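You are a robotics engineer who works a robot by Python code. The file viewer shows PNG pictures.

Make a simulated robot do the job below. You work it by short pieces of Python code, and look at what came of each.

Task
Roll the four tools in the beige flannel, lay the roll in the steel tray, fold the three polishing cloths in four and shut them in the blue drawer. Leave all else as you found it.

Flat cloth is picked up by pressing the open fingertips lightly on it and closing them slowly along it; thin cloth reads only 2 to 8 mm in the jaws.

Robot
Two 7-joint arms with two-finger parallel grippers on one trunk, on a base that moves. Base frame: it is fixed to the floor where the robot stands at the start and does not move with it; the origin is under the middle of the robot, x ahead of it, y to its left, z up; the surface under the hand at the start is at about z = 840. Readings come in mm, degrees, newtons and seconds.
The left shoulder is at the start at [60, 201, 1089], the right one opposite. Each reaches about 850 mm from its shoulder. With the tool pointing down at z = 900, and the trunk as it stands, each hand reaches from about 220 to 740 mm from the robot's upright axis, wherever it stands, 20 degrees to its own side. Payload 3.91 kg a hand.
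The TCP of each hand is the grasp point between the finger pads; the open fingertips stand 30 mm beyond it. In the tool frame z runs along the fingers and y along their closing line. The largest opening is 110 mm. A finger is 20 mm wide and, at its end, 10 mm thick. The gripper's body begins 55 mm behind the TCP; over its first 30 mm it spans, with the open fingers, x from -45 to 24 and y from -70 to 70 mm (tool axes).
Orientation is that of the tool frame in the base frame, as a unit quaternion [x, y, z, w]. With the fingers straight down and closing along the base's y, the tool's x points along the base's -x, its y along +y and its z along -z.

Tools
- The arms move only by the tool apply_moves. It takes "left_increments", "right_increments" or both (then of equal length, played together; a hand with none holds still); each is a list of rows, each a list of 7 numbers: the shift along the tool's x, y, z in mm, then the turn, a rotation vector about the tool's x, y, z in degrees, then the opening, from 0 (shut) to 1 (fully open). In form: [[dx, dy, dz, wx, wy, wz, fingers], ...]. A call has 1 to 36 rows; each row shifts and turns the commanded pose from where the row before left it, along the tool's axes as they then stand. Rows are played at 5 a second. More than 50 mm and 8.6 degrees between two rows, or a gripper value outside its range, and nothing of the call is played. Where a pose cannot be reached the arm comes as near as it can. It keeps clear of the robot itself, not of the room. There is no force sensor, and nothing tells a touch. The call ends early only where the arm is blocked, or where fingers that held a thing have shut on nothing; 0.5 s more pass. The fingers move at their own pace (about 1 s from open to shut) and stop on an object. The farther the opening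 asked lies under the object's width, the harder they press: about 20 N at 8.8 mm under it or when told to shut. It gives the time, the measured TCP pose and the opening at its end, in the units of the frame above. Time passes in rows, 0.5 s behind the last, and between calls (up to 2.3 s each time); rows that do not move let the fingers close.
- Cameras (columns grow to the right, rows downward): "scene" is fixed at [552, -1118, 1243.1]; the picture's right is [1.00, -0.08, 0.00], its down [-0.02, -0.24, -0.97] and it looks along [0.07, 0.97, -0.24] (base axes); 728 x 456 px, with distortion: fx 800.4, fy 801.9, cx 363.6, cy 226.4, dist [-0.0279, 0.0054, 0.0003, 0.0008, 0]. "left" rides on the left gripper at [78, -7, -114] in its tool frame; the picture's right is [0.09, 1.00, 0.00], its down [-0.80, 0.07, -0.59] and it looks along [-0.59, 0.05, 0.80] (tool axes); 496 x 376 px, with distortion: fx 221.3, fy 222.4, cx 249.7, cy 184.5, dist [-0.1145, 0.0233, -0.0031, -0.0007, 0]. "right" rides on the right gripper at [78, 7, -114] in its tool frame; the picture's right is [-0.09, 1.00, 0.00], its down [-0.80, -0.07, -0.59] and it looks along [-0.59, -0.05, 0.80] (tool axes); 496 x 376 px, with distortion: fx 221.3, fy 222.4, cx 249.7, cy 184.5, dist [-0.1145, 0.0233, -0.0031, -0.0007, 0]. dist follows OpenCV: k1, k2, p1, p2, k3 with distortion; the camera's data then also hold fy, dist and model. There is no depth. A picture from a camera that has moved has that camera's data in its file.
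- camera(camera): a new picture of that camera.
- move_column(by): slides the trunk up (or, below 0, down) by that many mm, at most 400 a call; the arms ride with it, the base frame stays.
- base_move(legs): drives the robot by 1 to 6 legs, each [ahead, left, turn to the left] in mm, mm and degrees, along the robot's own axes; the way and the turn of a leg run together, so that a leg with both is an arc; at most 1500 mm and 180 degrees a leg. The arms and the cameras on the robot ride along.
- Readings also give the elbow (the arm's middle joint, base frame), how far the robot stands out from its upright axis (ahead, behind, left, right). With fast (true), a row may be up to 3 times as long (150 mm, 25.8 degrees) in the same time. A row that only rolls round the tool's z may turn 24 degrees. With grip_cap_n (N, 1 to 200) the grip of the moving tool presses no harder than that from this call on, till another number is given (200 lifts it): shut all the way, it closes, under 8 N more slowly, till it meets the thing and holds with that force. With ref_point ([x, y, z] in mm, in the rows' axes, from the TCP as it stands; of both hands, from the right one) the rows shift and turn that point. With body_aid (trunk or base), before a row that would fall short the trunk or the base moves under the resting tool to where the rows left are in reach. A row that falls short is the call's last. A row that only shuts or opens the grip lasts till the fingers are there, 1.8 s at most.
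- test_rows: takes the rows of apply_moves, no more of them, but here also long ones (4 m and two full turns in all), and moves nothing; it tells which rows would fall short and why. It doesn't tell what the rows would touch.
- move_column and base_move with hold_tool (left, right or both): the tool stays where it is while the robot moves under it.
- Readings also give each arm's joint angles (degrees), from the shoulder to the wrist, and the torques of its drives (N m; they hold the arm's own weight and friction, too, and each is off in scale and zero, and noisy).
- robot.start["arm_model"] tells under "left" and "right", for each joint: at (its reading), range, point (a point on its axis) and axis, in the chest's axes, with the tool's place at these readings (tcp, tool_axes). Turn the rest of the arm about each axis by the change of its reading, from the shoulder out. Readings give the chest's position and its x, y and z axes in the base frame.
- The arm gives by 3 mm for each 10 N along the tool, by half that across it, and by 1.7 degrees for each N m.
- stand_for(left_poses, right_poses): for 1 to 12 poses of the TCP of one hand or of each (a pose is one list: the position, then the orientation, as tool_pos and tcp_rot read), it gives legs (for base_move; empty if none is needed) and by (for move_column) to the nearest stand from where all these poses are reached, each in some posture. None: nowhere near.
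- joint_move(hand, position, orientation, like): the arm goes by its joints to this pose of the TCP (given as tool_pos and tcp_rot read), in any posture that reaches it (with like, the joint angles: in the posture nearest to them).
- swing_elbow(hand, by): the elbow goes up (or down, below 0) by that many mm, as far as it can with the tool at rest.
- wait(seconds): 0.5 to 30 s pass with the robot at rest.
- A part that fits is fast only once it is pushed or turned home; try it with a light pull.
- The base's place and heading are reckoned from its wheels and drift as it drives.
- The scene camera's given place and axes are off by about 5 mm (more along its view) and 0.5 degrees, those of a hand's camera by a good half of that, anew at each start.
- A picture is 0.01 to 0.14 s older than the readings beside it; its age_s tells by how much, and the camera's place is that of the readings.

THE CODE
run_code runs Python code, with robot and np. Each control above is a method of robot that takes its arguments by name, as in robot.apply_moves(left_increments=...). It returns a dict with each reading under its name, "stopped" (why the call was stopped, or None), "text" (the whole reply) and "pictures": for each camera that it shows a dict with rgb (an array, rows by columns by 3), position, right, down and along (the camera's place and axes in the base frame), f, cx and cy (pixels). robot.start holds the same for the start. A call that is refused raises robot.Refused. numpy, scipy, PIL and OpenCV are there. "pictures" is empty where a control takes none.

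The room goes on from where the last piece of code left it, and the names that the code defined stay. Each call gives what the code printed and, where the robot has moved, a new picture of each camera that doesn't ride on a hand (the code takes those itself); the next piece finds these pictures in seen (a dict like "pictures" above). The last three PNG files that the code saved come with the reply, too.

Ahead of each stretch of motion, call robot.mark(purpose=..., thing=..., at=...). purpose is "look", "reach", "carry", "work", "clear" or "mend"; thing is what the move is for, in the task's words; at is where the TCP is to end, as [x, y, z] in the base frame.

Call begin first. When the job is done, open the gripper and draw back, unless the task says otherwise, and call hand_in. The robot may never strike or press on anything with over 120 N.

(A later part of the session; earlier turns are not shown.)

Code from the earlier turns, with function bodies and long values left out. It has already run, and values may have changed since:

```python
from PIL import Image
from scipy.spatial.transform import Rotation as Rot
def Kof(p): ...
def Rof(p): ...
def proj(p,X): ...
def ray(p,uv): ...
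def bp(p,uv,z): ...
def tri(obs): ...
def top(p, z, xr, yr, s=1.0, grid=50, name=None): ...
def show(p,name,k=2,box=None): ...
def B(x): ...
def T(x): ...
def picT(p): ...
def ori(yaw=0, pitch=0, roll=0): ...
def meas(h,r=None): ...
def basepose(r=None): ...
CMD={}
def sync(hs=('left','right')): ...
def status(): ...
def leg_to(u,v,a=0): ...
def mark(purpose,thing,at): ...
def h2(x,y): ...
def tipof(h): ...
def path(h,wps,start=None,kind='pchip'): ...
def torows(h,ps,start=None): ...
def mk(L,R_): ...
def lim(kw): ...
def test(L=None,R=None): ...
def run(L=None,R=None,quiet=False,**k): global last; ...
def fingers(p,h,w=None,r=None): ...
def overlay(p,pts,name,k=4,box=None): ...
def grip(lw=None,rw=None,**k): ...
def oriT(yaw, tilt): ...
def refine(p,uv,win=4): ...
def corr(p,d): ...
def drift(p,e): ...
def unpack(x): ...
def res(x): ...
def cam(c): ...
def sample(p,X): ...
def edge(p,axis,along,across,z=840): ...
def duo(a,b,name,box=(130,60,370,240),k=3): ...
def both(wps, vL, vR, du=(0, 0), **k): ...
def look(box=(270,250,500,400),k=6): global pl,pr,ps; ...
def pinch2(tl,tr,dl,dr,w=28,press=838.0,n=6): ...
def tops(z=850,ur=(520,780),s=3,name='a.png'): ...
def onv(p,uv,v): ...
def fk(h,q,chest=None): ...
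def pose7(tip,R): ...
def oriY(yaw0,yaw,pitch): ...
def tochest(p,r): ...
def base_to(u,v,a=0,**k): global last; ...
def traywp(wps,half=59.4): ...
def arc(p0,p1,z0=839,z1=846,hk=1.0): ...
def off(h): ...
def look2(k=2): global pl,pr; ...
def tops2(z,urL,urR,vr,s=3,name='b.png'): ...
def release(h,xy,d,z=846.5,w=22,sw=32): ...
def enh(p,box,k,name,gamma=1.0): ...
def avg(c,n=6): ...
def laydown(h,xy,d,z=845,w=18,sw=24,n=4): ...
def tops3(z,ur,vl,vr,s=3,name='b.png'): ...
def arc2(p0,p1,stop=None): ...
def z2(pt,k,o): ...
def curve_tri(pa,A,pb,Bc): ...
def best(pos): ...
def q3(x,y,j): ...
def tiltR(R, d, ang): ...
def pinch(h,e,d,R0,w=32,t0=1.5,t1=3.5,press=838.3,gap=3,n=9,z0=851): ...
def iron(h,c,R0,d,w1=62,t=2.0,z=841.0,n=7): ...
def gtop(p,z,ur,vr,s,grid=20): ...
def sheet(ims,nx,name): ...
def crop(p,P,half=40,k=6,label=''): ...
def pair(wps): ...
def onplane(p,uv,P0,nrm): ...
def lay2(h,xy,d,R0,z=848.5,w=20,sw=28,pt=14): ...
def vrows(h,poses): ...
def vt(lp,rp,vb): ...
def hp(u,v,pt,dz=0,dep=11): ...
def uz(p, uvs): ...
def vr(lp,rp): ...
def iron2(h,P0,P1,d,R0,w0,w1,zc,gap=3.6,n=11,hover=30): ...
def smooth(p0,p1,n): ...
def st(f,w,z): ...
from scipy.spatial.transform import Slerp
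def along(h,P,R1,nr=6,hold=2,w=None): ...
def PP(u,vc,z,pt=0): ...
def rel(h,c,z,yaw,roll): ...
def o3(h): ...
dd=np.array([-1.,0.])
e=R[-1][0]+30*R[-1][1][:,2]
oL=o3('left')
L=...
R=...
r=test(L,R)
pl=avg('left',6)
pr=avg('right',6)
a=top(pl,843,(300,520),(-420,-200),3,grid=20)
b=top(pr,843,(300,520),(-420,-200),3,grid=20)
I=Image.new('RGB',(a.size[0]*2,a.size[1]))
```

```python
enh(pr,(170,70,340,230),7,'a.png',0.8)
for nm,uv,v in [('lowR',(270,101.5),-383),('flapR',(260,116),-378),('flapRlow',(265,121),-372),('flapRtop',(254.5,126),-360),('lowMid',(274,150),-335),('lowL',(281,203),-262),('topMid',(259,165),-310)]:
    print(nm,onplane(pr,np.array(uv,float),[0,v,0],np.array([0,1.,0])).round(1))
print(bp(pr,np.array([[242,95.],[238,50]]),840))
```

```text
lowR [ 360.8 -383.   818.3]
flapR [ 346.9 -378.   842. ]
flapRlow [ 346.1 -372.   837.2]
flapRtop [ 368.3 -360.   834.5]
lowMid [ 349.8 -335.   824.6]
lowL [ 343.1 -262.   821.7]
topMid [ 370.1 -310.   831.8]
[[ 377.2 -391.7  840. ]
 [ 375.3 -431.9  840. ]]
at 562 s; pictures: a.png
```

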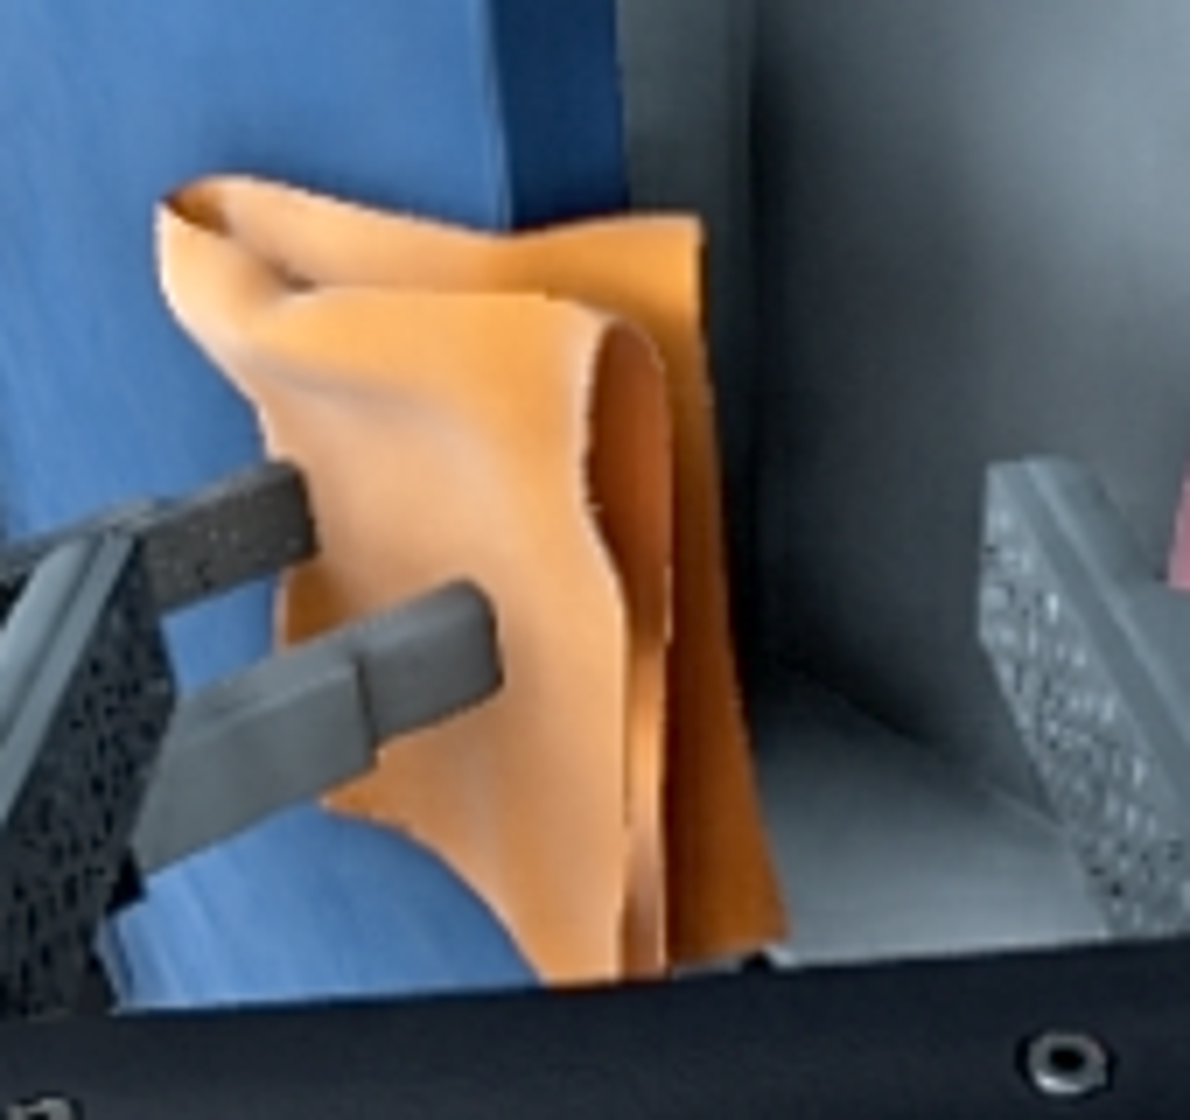

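```python
def scoop(h,v,R0,o,du=0):
    P_=path(h,[(np.array([345+du,v,852])+o,R0,85,3),(np.array([378+du,v,832.5])+o,R0,85,3),(None,None,None,1)])
    P_+=path(h,[(np.array([377.5+du,v,836.5])+o,None,42,4),(np.array([374+du,v,838.7])+o,None,20,2),(np.array([369.5+du,v,840])+o,None,0,2),(None,None,0,3)],start=P_[-1],kind='lin')
    return P_
oR=o3('right')
R=scoop('right',-364,ori(90,55),oR)
r=test(None,R)
if 'every row' in r['text']:
    mark('reach','orange polishing cloth',(345,-364,857))
    run(None,R)
    pl=avg('left',6); pr=avg('right',6)
    enh(pr,(130,60,370,240),5,'a.png',0.8)
    enh(pl,(90,20,380,230),4,'c.png',0.8)
```

```text
{'right_increments': (np.float64(16.7), np.float64(0.0), 18)}
every row is in reach
t 566.1 base [ -86.3 -309.4    0.4] chest z 1090.1 stopped None
left tcp [ 430.1 -310.3  872.9] tip [ 430.  -310.5  842.9] err [-2.6 -2.   2.8] [-0.4  0.3 -0.3] w 60.0 q [-11.4, 62.4, 17.1, 80.2, -42.4, 55.0, -39.9] tq [-6.31, -22.53, 2.26, -3.67, 0.01, 0.0, -0.08]
right tcp [ 344.6 -364.2  857.3] tip [ 369.1 -364.   840.1] err [-3.4  2.1 -0.5] [0.5 0.1 0.2] w 4.8 q [5.2, 72.8, 29.4, 130.4, -151.6, 87.1, 48.4] tq [-4.61, -8.61, 3.52, 1.59, -0.43, 0.76, -0.03]
at 566 s; pictures: scene, a.png, c.png
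```

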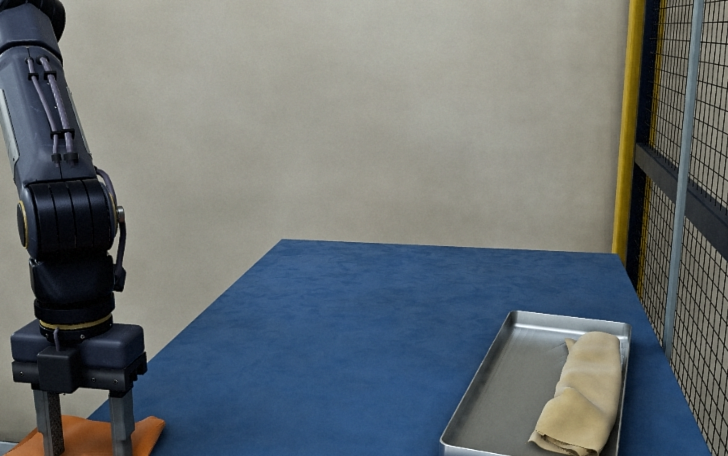

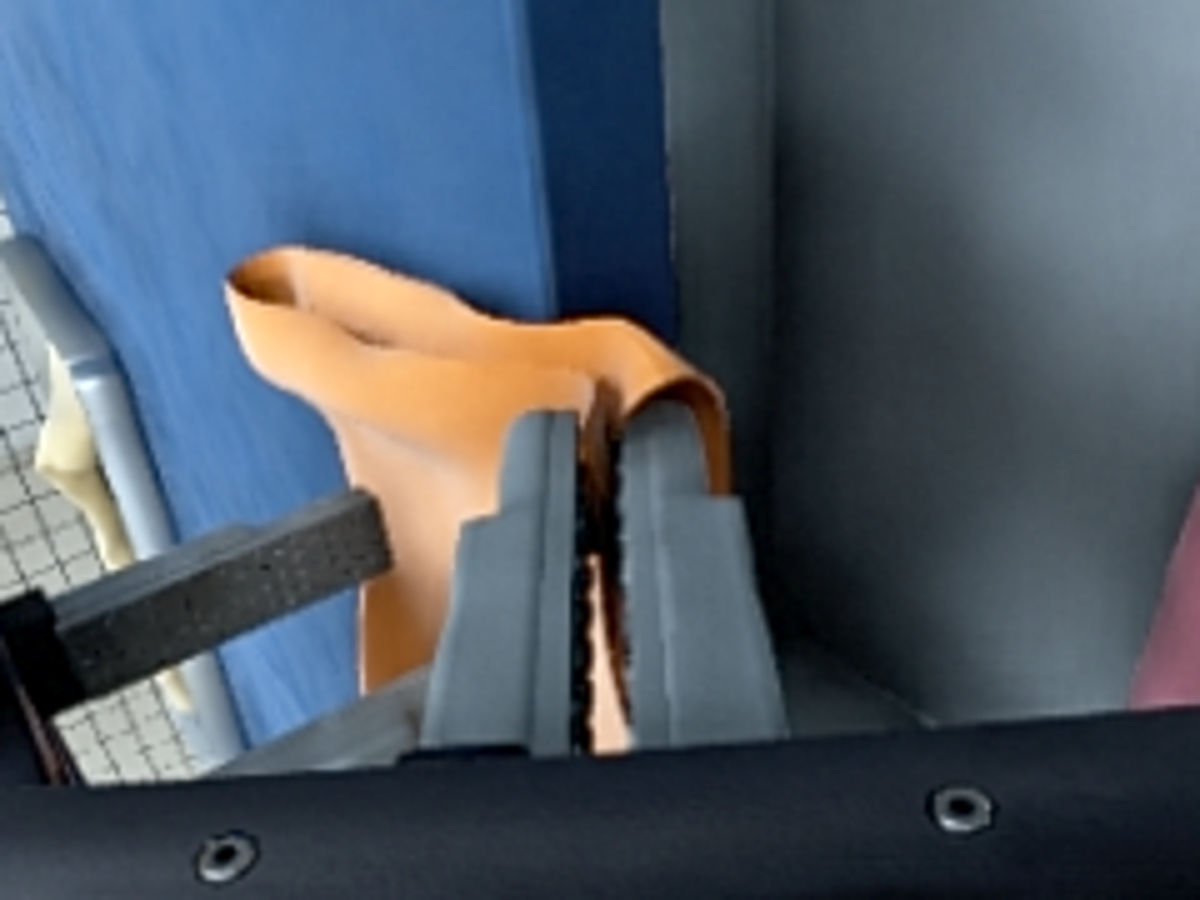

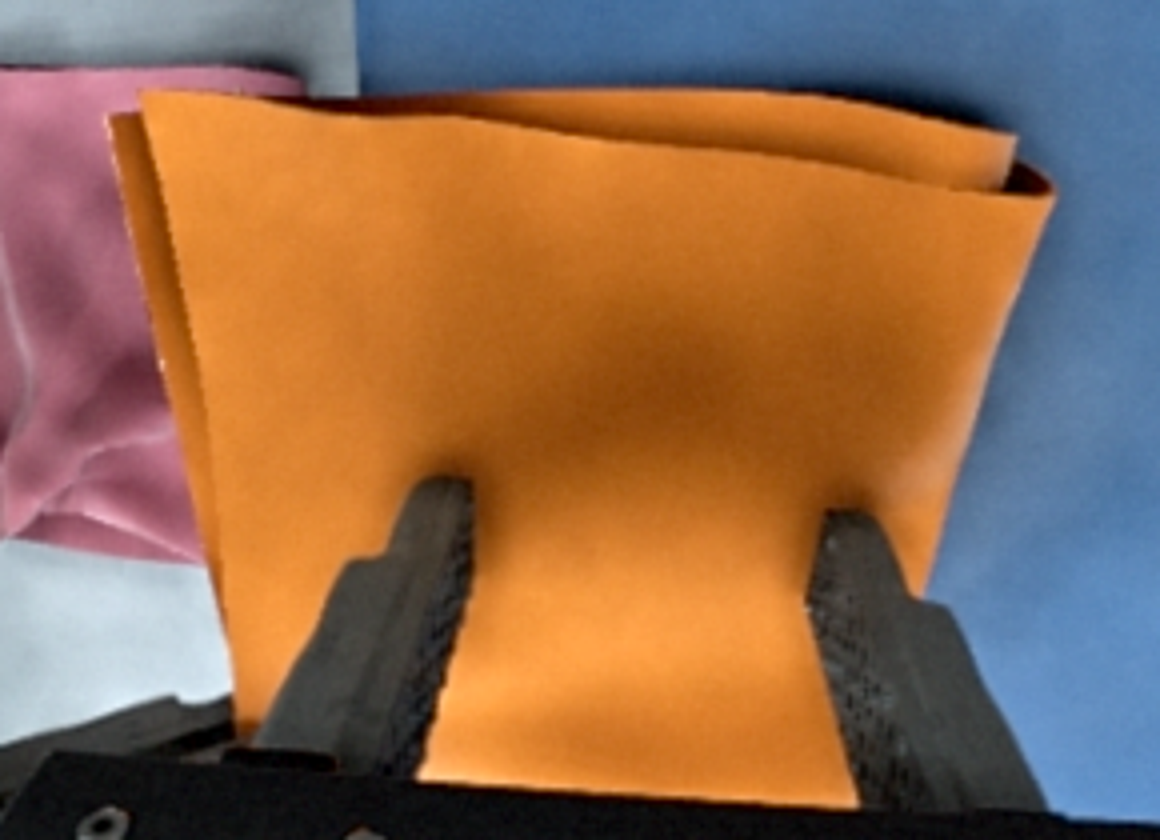

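```python
L=path('left',[((428,-303,880),ori(-90,2),66,2),((385,-270,915),ori(-90,22),80,4),((330,-256,895),ori(-90,47),90,4),((318,-256,868),ori(-90,58),95,3),(None,None,None,1)])
r=test(L,None)
if 'every row' in r['text']:
    mark('reach','orange polishing cloth',(293,-256,884))
    run(L,None)
    pl=avg('left',6); pr=avg('right',6)
    enh(pr,(130,60,370,240),5,'a.png',0.8)
    enh(pl,(130,40,370,240),5,'c.png',0.7)
```

```text
{'left_increments': (np.float64(22.9), np.float64(6.3), 14)}
every row is in reach
t 569.4 base [ -86.3 -309.4    0.4] chest z 1089.3 stopped None
left tcp [ 290.6 -256.8  885.9] tip [ 315.9 -257.   869.8] err [-1.9 -0.8  2. ] [-0.3  0.4 -0.4] w 96.0 q [-38.5, 64.2, -2.1, 140.0, -138.9, 75.5, 86.7] tq [-3.93, -17.8, 0.29, 0.41, 0.02, 1.08, -0.17]
right tcp [ 344.4 -364.4  857.2] tip [ 369.  -364.2  840. ] err [-3.5  1.9 -0.6] [0.5 0.1 0.2] w 4.5 q [5.3, 72.7, 29.5, 130.4, -151.5, 87.0, 48.3] tq [-4.76, -9.22, 3.77, 1.36, -0.58, 0.76, -0.06]
at 569 s; pictures: scene, a.png, c.png
```

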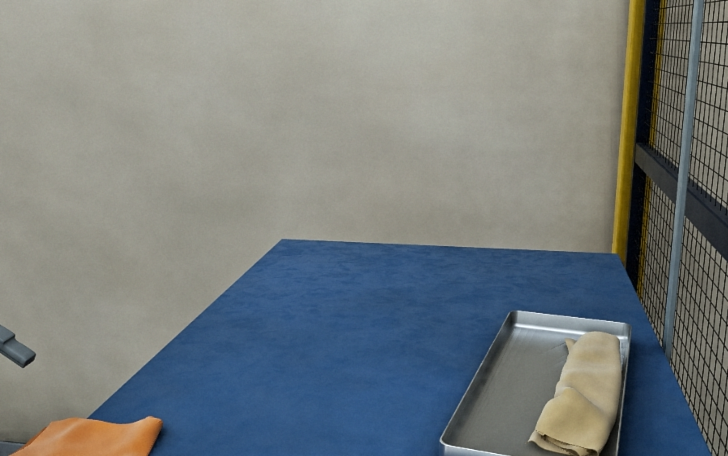

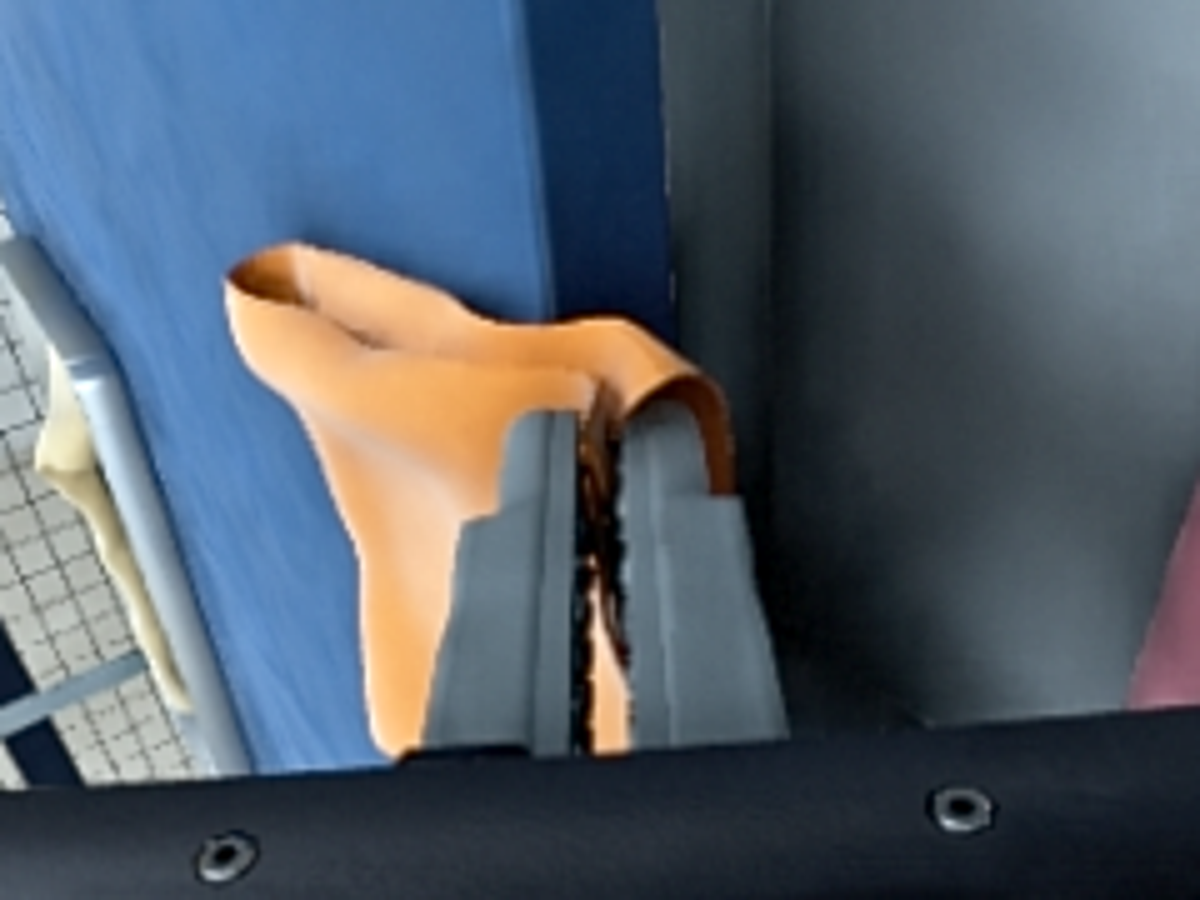

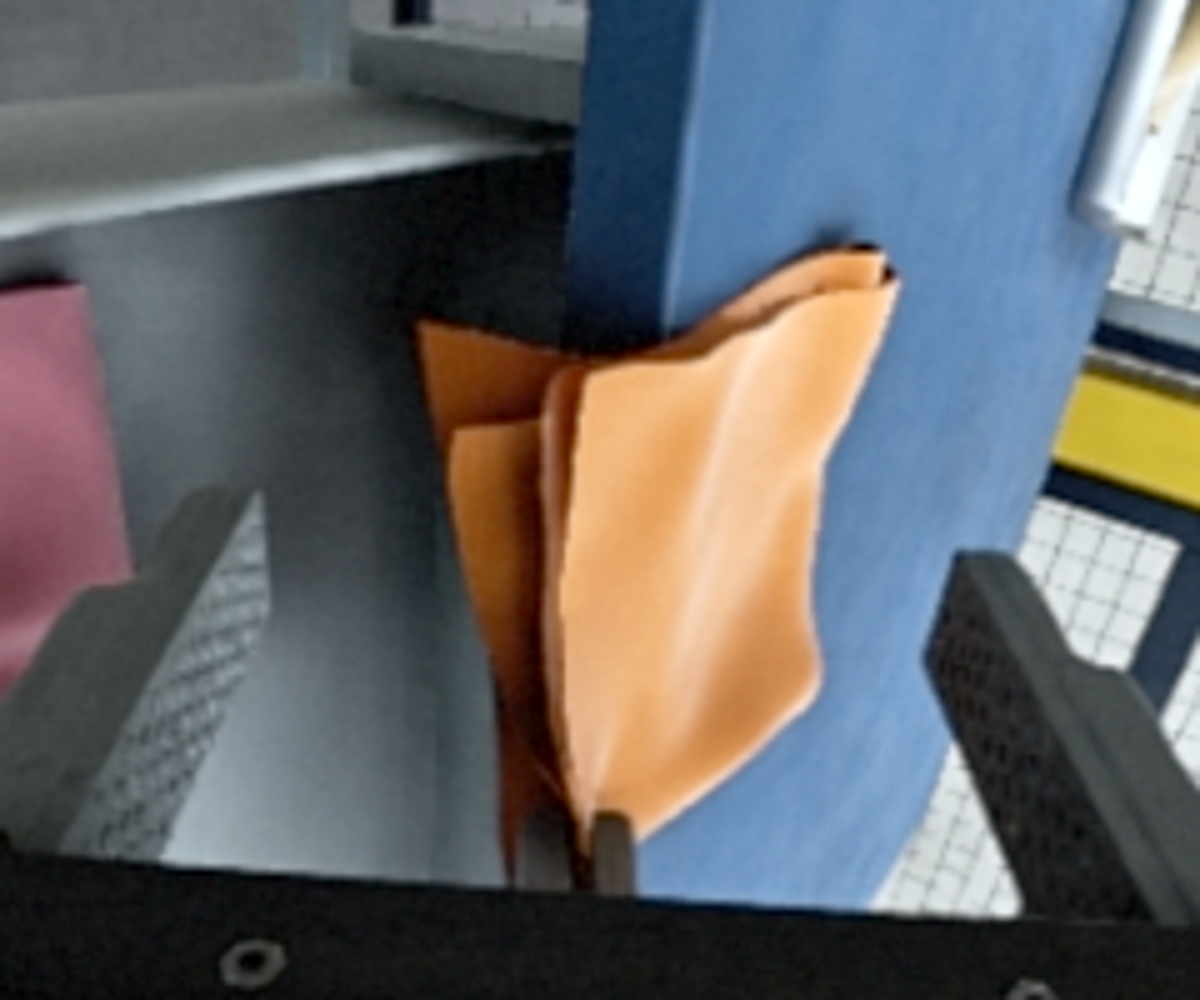

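```python
for nm,uv,vs in [('L1',(213.6,104.4),(-238,-242,-246)),('L1b',(220,130),(-258,-262)),('L2',(220.6,126),(-248,-252,-256)),('L3',(240,115),(-241,-245)),('L4',(247.6,114.5),(-241,-245)),('edge',(263,108),(-240,))]:
    for v in vs: print(nm,onplane(pl,np.array(uv,float),[0,v,0],np.array([0,1.,0])).round(1))
print(bp(pl,np.array([[263,105.],[268,50]]),840))
```

```text
L1 [ 341.1 -238.   813.5]
L1 [ 350.9 -242.   805.3]
L1 [ 360.7 -246.   797.1]
L1b [ 339.  -258.   822.6]
L1b [ 346.3 -262.   816.9]
L2 [ 327.3 -248.   832.3]
L2 [ 335.  -252.   826.3]
L2 [ 342.6 -256.   820.4]
L3 [ 343.1 -241.   839.8]
L3 [ 352.6 -245.   833.6]
L4 [ 348.8 -241.   843.5]
L4 [ 358.7 -245.   837.6]
edge [ 371.3 -240.   845.5]
[[ 381.3 -240.7  840. ]
 [ 378.2 -193.8  840. ]]
at 569 s; pictures: none, as the robot has not moved
```

```python
oL=o3('left'); R0=ori(-90,58); v=-260
L=path('left',[(np.array([335,v,838])+oL,R0,100,3),(np.array([361.5,v,826])+oL,R0,100,2),(np.array([388,v,830])+oL,R0,100,3)])
L+=path('left',[(np.array([383.5,v,835.7])+oL,None,56,4),(np.array([376.5,v,839.2])+oL,None,24,3),(np.array([371,v,840.7])+oL,ori(-90,55),0,3),(None,None,0,3)],start=L[-1],kind='lin')
r=test(L,None)
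if 'every row' in r['text']:
    mark('reach','orange polishing cloth',(346,-260,858))
    run(L,None)
    pl=avg('left',6); pr=avg('right',6)
    enh(pr,(130,60,370,240),5,'a.png',0.8)
    enh(pl,(150,60,350,220),6,'c.png',0.7)
```

```text
{'left_increments': (np.float64(15.0), np.float64(1.0), 21)}
every row is in reach
t 573.7 base [ -86.3 -309.4    0.4] chest z 1090.0 stopped None
left tcp [ 345.7 -260.8  857.7] tip [ 370.2 -261.1  840.4] err [-2.7 -1.6  1.8] [-0.4  0.3 -0.4] w 8.2 q [-33.5, 65.1, -6.7, 129.9, -145.2, 64.6, 82.4] tq [-4.52, -18.0, 0.46, 0.05, 0.03, 0.62, -0.09]
right tcp [ 344.5 -364.4  857.1] tip [ 369.1 -364.2  839.9] err [-3.4  1.9 -0.7] [0.5 0.1 0.2] w 4.5 q [5.3, 72.8, 29.4, 130.3, -151.6, 87.0, 48.4] tq [-4.74, -9.24, 3.8, 1.45, -0.54, 0.84, -0.06]
at 574 s; pictures: scene, a.png, c.png
```

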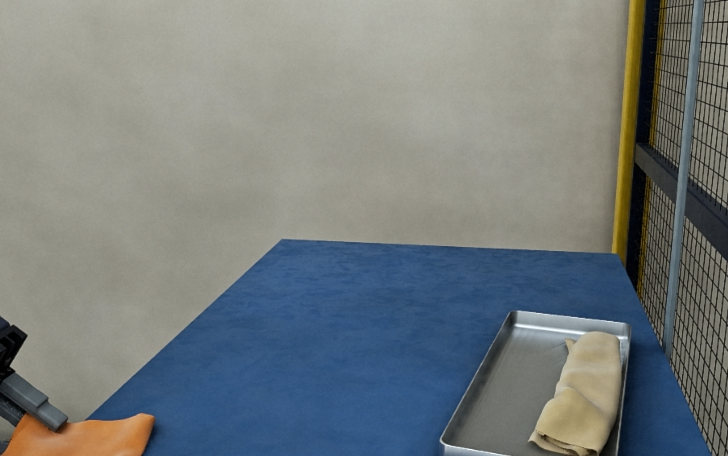

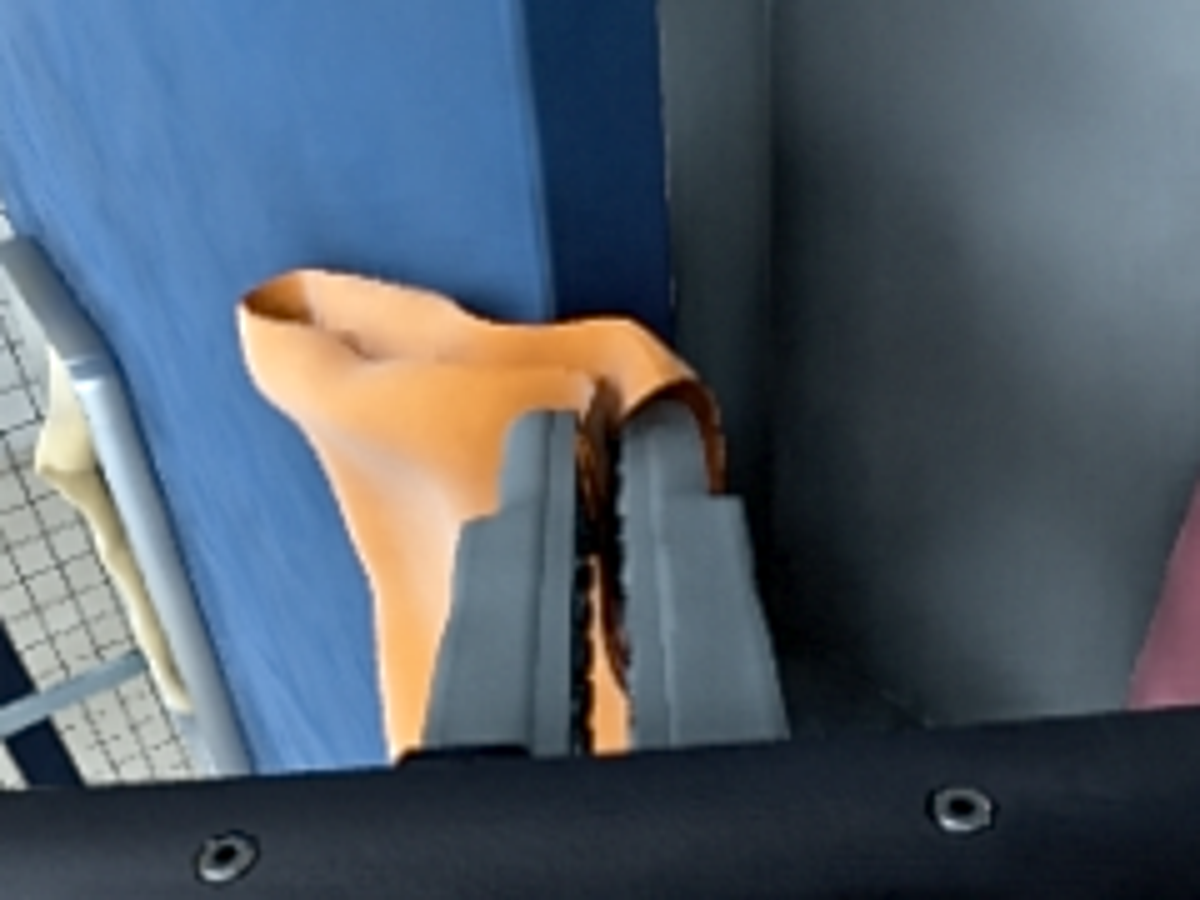

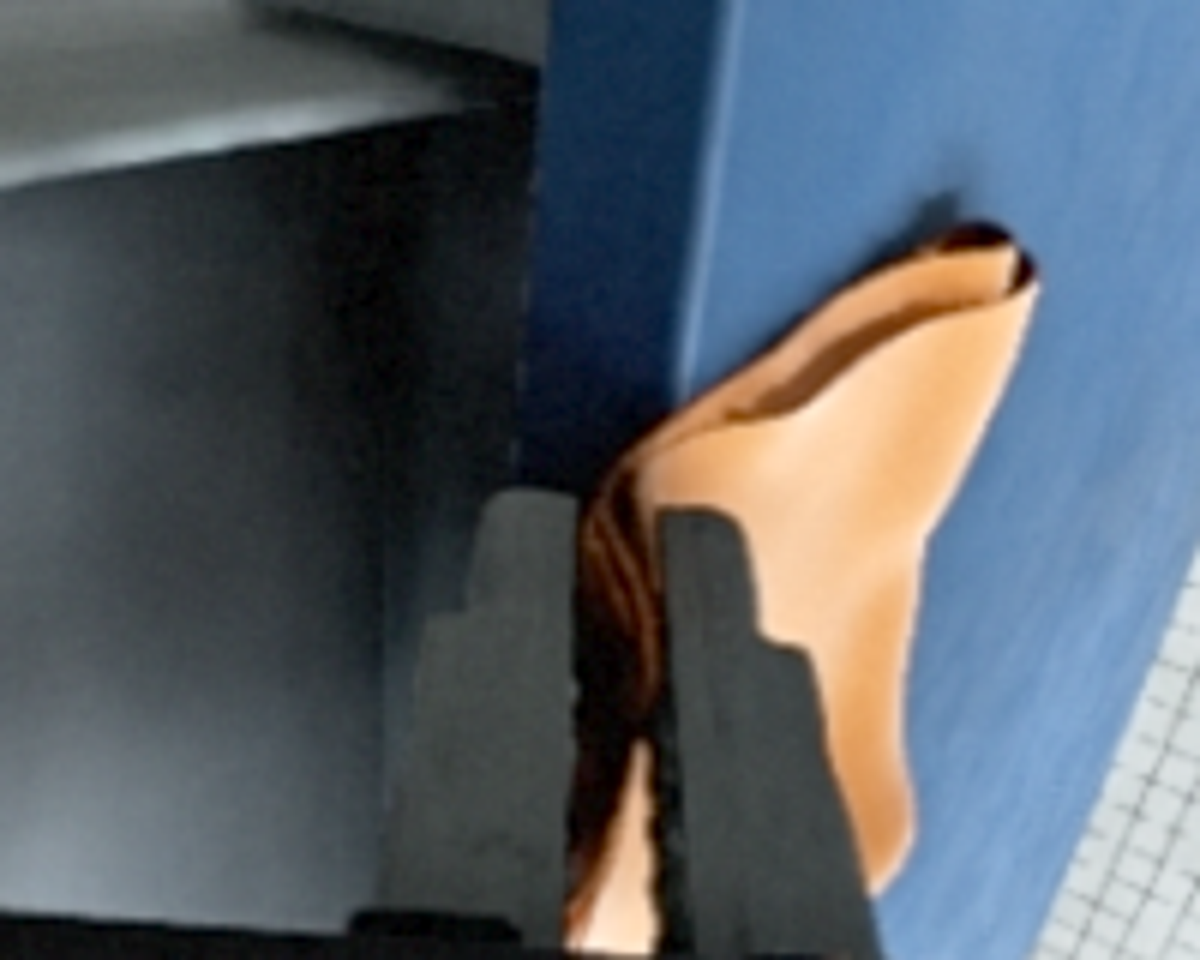

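```python
def along2(h,P,keys,hold=2):
    # keys: list of (row index, R)
    ks=[0]+[k for k,_ in keys]; S=Slerp(ks,Rot.from_matrix(np.array([CMD[h][1]]+[R_ for _,R_ in keys])))
    o=o3(h)
    return path(h,[(p+o,S(min(ks[-1],i+1)).as_matrix(),None,1) for i,p in enumerate(P)]+([(None,None,None,hold)] if hold else []),kind='lin')
Pl,Pr,Q=pair([(365,-312,880,90,103,3),(350,-312,925,90,103,3),(325,-311,945,90,103,3),(318,-310,940,90,103,2)])
L=along2('left',Pl,[(11,ori(-90,35))]);R=along2('right',Pr,[(11,ori(90,35))])
r=test(L,R)
def PP(u,vc,z,pt=0): return (((u,vc+52,z),ori(-90,pt)),((u,vc-52,z),ori(90,pt)))
seq=[PP(318,-446,940,35),PP(320,-446,860,38),PP(338,-446,828,42),PP(305,-446,785,35),PP(277,-446,746,25),PP(242,-446,746,5),PP(250,-446,850,0)]
bb=basepose(); print(vt([s[0] for s in seq],[s[1] for s in seq],(-90,-446)))
if 'every row' in r['text']:
    mark('carry','orange polishing cloth',(300,-258,965))
    run(L,R)
    pl=avg('left',4); pr=avg('right',4)
    duo(pl,pr,'a.png',box=(100,20,400,240),k=3)
```

```text
{'left_increments': (np.float64(17.7), np.float64(1.8), 13), 'right_increments': (np.float64(17.7), np.float64(1.8), 13)}
every row is in reach
every row is in reach
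t 576.4 base [ -86.3 -309.4    0.4] chest z 1089.7 stopped None
left tcp [ 301.5 -257.9  965.4] tip [ 318.7 -258.1  940.8] err [-1.9 -1.   2.6] [-0.4  0.2 -0.3] w 3.5 q [-45.8, 31.0, -11.1, 133.2, -96.9, 28.7, 33.3] tq [-2.88, -11.43, 0.42, -4.09, -0.29, 0.42, -0.07]
right tcp [ 301.2 -361.5  964.5] tip [ 318.3 -361.3  939.9] err [-3.   1.9 -0.8] [0.4 0.2 0.2] w 2.8 q [8.1, 45.8, 53.4, 132.9, -103.4, 67.4, 24.9] tq [-4.54, -7.33, 3.88, -2.8, -0.6, 0.47, -0.09]
at 577 s; pictures: scene, a.png
```

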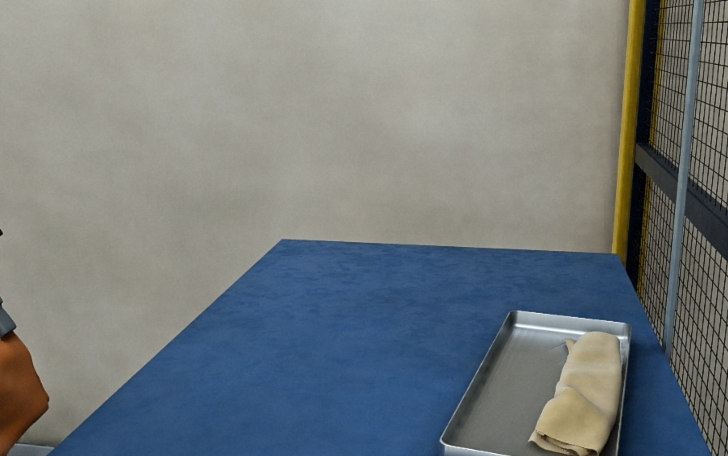

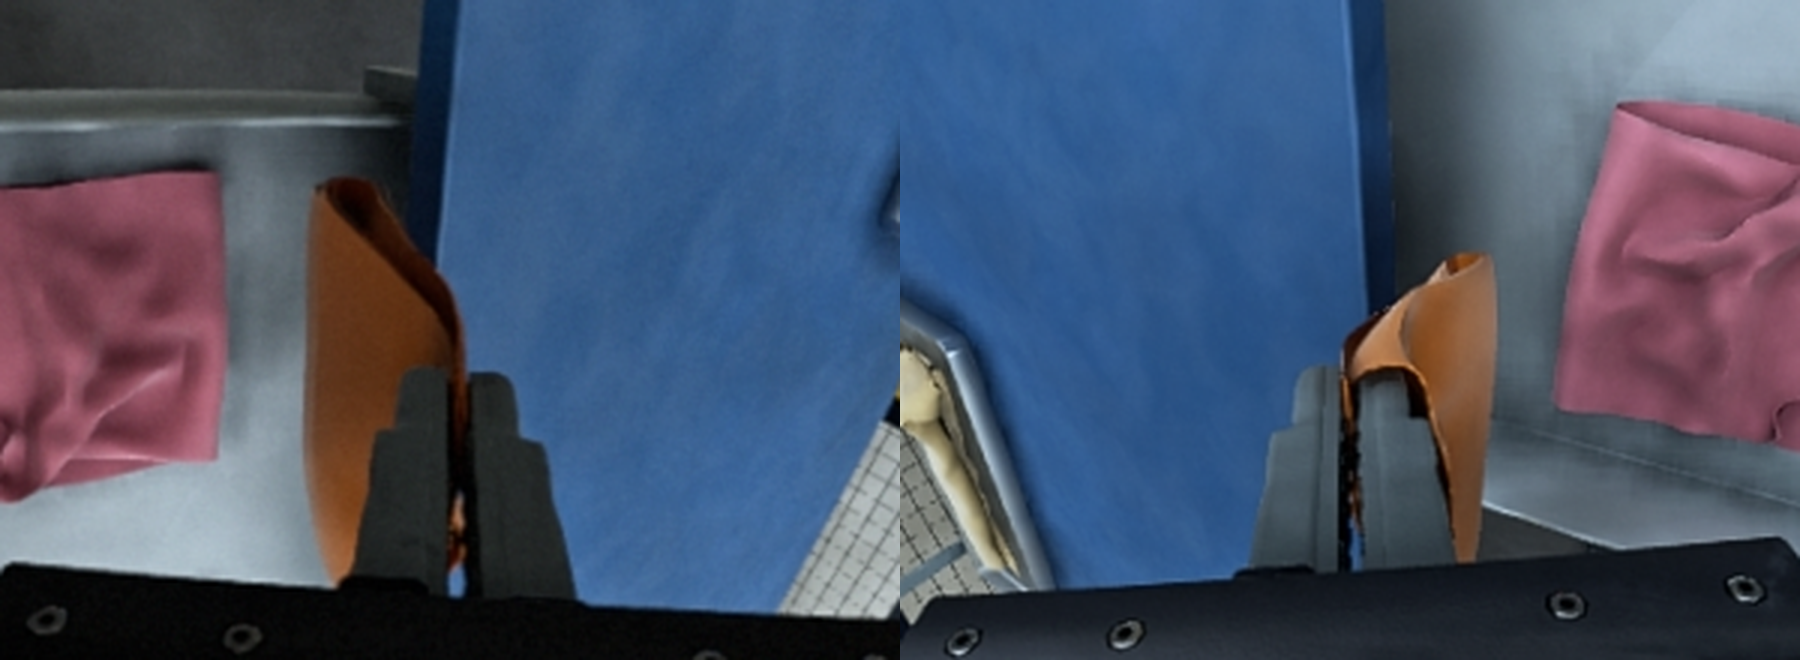

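```python
print(onplane(pl,np.array([100+345/3,20+180/3]),[0,-240,0],np.array([0,1.,0])),onplane(pr,np.array([100+(1470-900)/3,20+255/3]),[0,-380,0],np.array([0,1.,0])))
mark('carry','orange polishing cloth',(298,-393,965))
base_to(-90,-446,0.4)
pl=avg('left',4); pr=avg('right',4)
duo(pl,pr,'a.png',box=(60,0,440,240),k=2)
enh(pl,(180,60,300,230),6,'c.png',0.6)
tops3(724,(130,420),(-660,-300),(-600,-240),2,'b.png')
```

```text
[ 366.7 -240.   791.7] [ 315.  -380.   880.6]
[-4.642078532814272, -136.52940273849381, 0.039999999999998814]
t 578.6 base [ -94.1 -449.2    0.3] chest z 1089.7 stopped None
left tcp [ 297.2 -396.8  965.1] tip [ 314.3 -397.   940.5] err [-1.9 -1.   2.6] [-0.4  0.2 -0.3] w 3.5 q [-45.7, 31.1, -11.1, 133.2, -97.1, 28.7, 33.4] tq [-3.43, -11.67, 0.43, -3.94, -0.18, 0.55, -0.14]
right tcp [ 297.  -500.5  964.4] tip [ 314.1 -500.3  939.8] err [-3.   1.9 -0.8] [0.4 0.2 0.2] w 2.8 q [8.1, 45.8, 53.3, 132.9, -103.4, 67.4, 24.9] tq [-4.09, -7.99, 4.37, -2.29, -0.73, 0.37, -0.05]
at 579 s; pictures: scene, a.png, c.png, b.png
```

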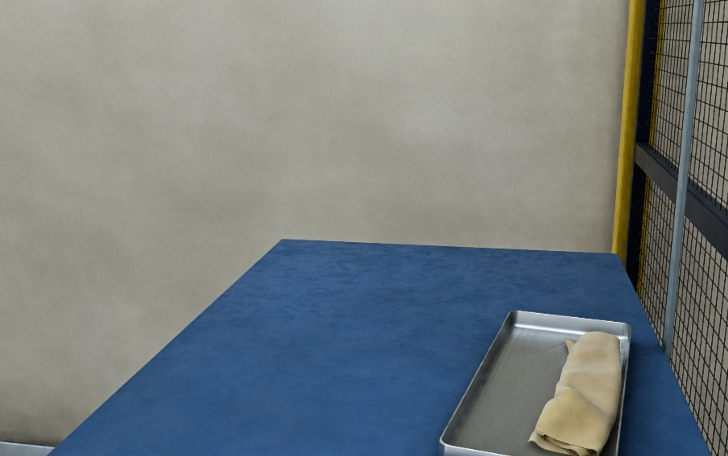

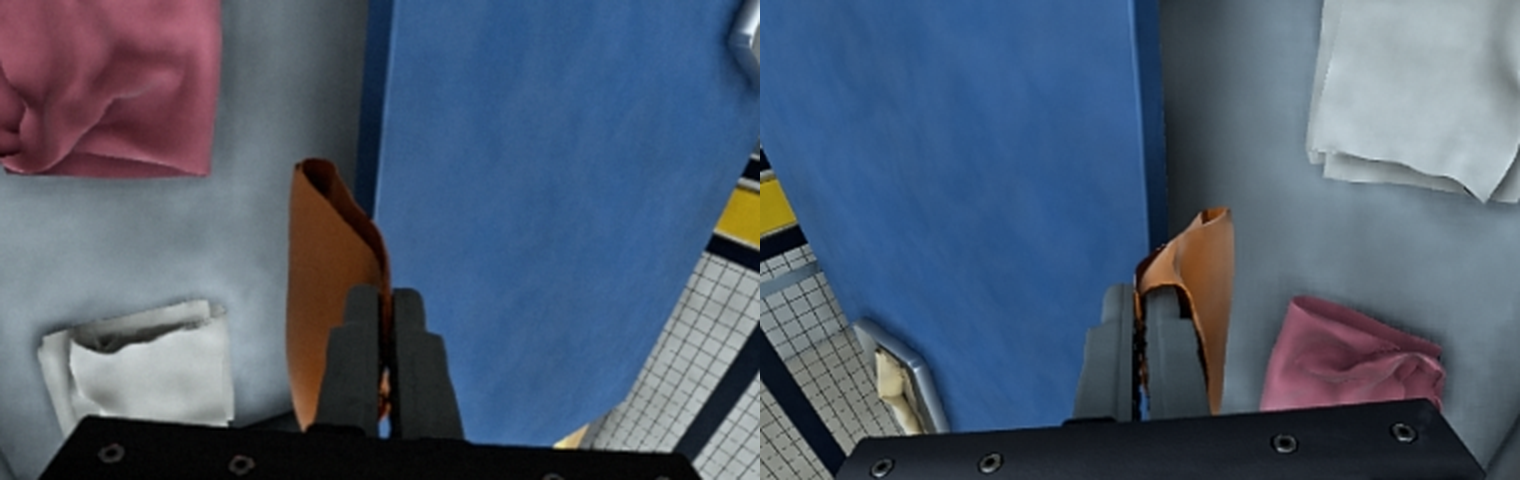

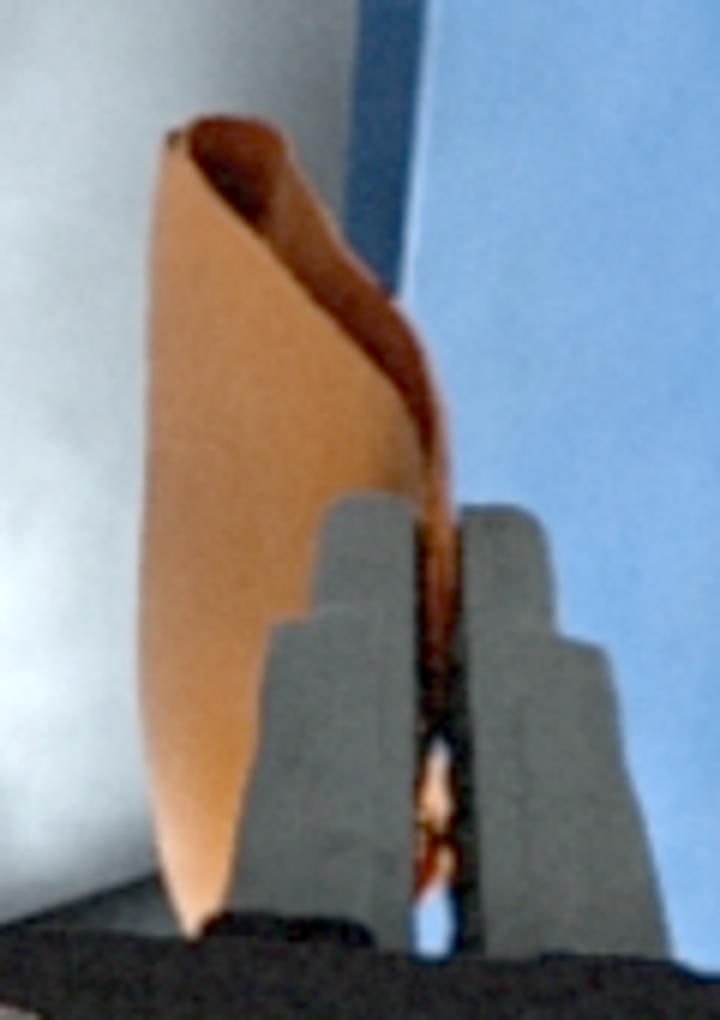

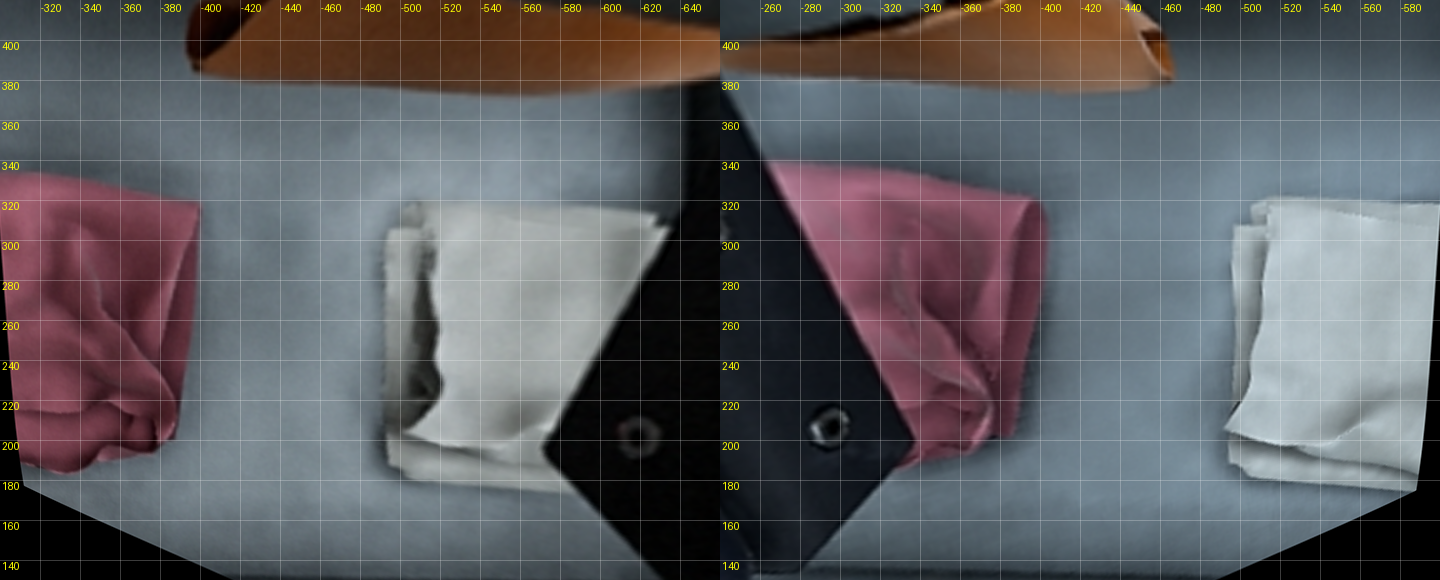

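```python
Pl,Pr,Q=pair([(319,-447,895,90,103,3),(333,-446,857,90,103,2),(349,-446,827,90,103,2),(320,-446,811,90,103,2),(291,-446,786,90,103,2),(273,-446,749,90,103,3)])
L=along2('left',Pl,[(7,ori(-90,40)),(11,ori(-90,34)),(14,ori(-90,26))]);R=along2('right',Pr,[(7,ori(90,40)),(11,ori(90,34)),(14,ori(90,26))])
r=test(L,R)
if 'every row' in r['text']:
    mark('carry','orange polishing cloth',(260,-394,776))
    run(L,R)
    pl=avg('left',5); pr=avg('right',5)
    duo(pl,pr,'a.png',box=(100,20,400,240),k=3)
    tops3(728,(170,420),(-560,-320),(-570,-330),3,'b.png')
```

```text
{'left_increments': (np.float64(20.9), np.float64(2.7), 16), 'right_increments': (np.float64(20.9), np.float64(2.7), 16)}
every row is in reach
t 581.9 base [ -94.1 -449.     0.3] chest z 1088.3 stopped None
left tcp [ 258.9 -395.1  775.7] tip [ 272.1 -395.2  748.7] err [-2.8 -1.5  2.4] [-0.2  0.  -0.2] w 3.5 q [-27.5, 67.9, -2.1, 129.7, -139.2, 41.9, 75.2] tq [-5.04, -19.23, 0.81, 0.75, -0.06, 0.48, -0.1]
right tcp [ 258.8 -495.8  776. ] tip [ 271.9 -495.5  749. ] err [-4.   3.6 -0.8] [0.6 0.1 0.1] w 2.8 q [8.1, 77.9, 31.7, 128.9, -133.0, 70.4, 41.7] tq [-4.71, -9.37, 4.18, 2.47, -0.44, 0.46, -0.04]
at 582 s; pictures: scene, a.png, b.png
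```

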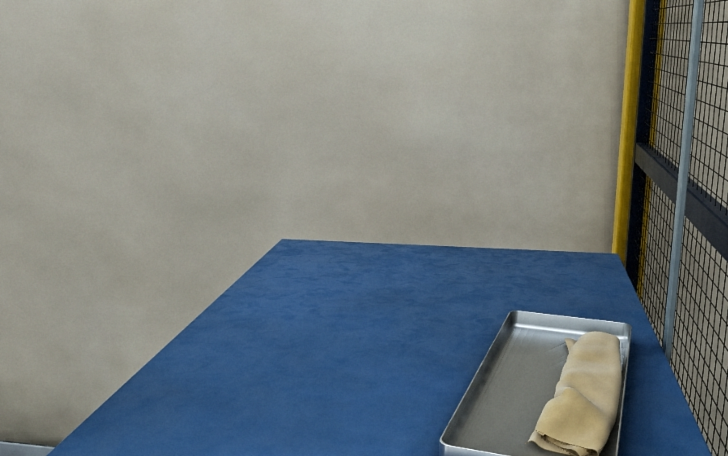

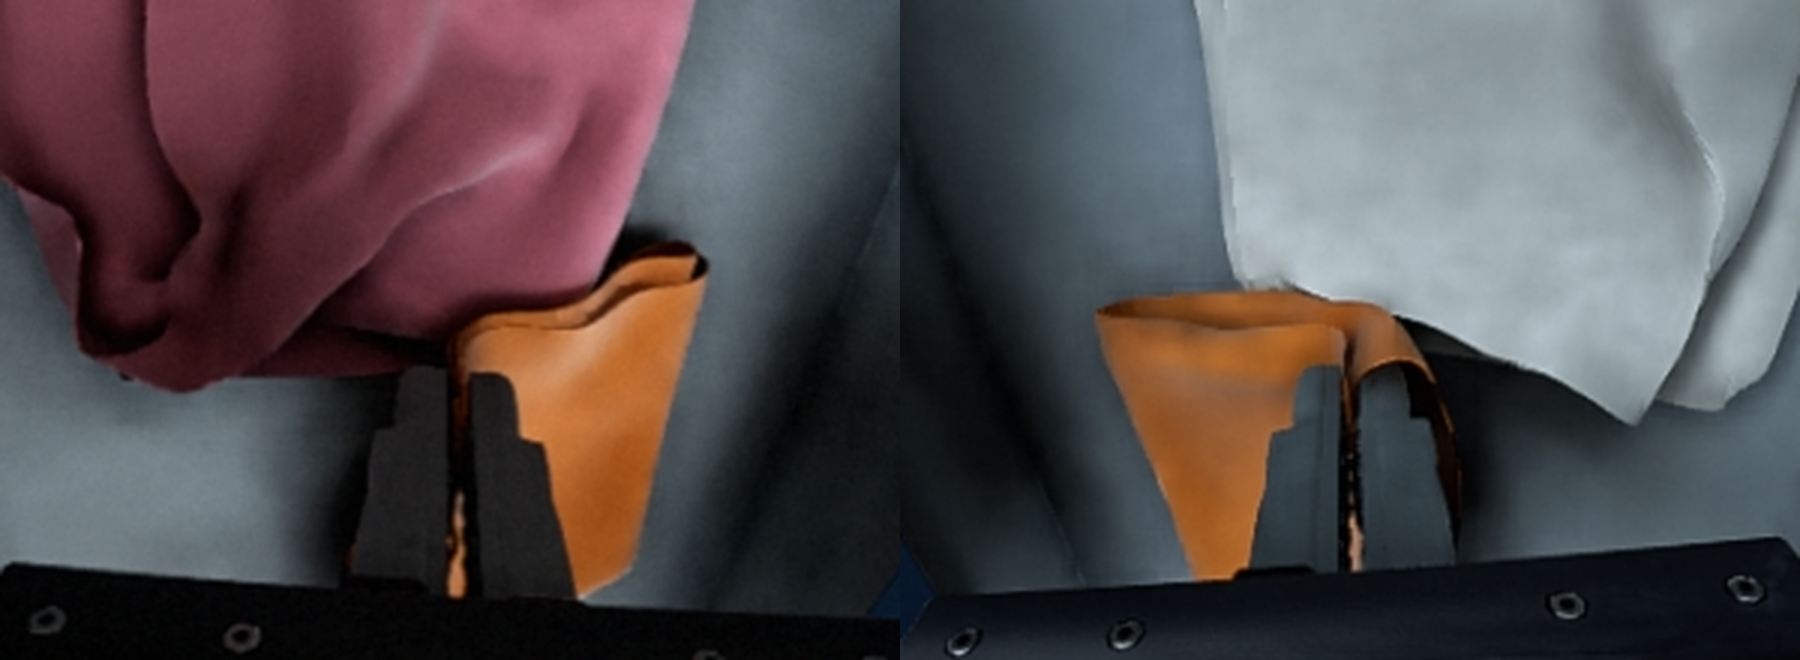

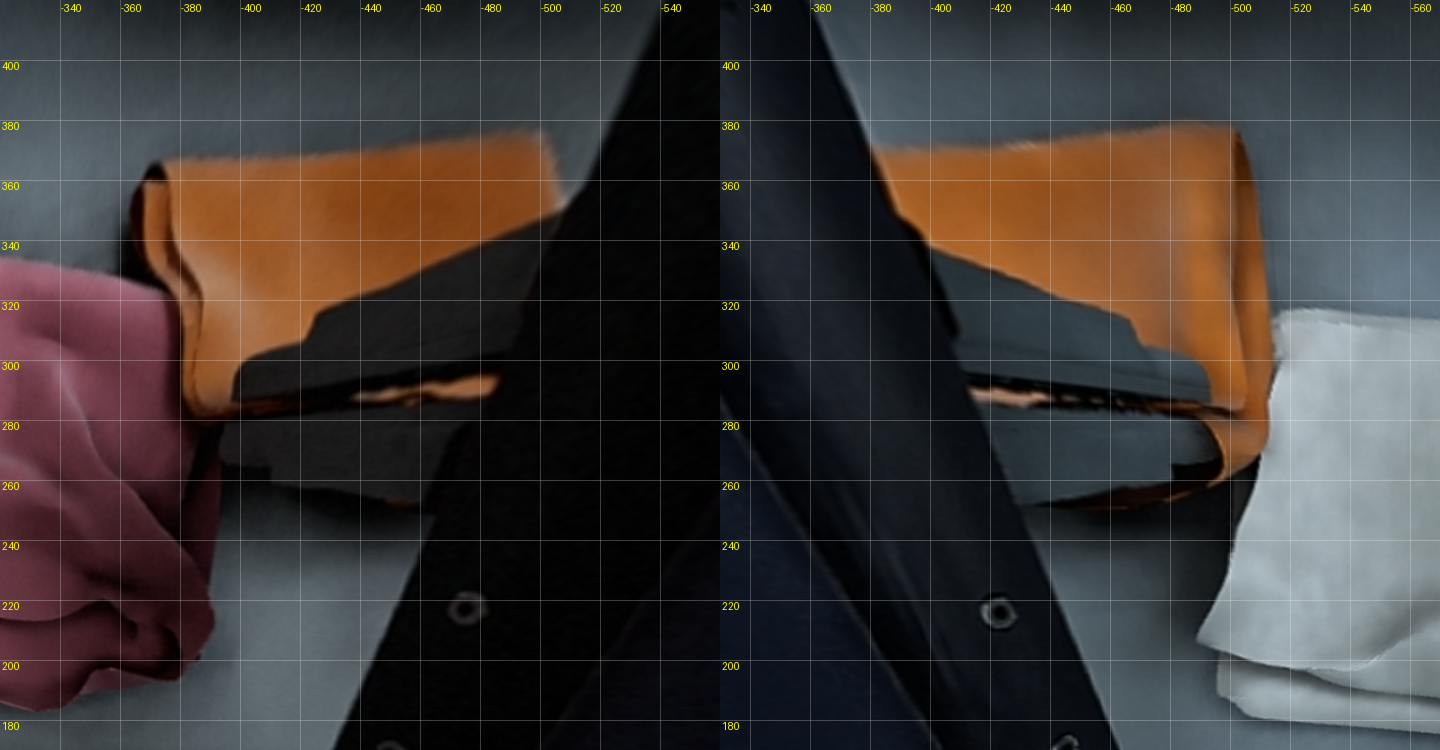

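```python
def rel2(h,v,v2,z,yaw,vend):
    o=o3(h)
    return path(h,[(np.array([270,v,z])+o,ori(yaw,25),0,2),(np.array([264,v,z+1])+o,ori(yaw,21),22,3),(None,None,22,1),(np.array([233,v2,z])+o,ori(yaw,5),22,5),(np.array([232,v2,z+35])+o,ori(yaw,3),30,2),(np.array([262,vend,850])+o,ori(yaw,0),90,4),(None,None,None,1)])
L=rel2('left',-395,-400,745,-90,-385); R=rel2('right',-496,-496,741,90,-510)
r=test(L,R)
if 'every row' in r['text']:
    mark('clear','orange polishing cloth',(262,-385,880))
    run(L,R)
    pl=avg('left',8); pr=avg('right',8)
    duo(pl,pr,'a.png',box=(100,0,400,230),k=3)
    tops3(728,(160,410),(-540,-280),(-600,-340),3,'b.png')
```

```text
{'left_increments': (np.float64(25.9), np.float64(3.2), 18), 'right_increments': (np.float64(27.0), np.float64(3.2), 18)}
every row is in reach
t 586.0 base [ -94.1 -449.     0.3] chest z 1089.2 stopped None
left tcp [ 262.2 -384.1  880.7] tip [ 262.1 -384.2  850.7] err [-2.6 -0.6  3.1] [-0.2  0.3 -0.2] w 90.5 q [-65.0, 59.1, -52.2, 120.7, -131.9, -35.0, 72.1] tq [-3.44, -15.4, -1.81, -2.44, 0.05, 0.1, -0.09]
right tcp [ 263.1 -511.2  879.7] tip [ 262.8 -510.9  849.7] err [-3.   2.4 -1.1] [0.5 0.5 0.3] w 90.2 q [16.2, 57.7, 49.6, 120.3, -75.5, 61.7, -4.2] tq [-5.49, -9.16, 4.86, -0.75, 0.02, 0.09, 0.01]
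at 586 s; pictures: scene, a.png, b.png
```

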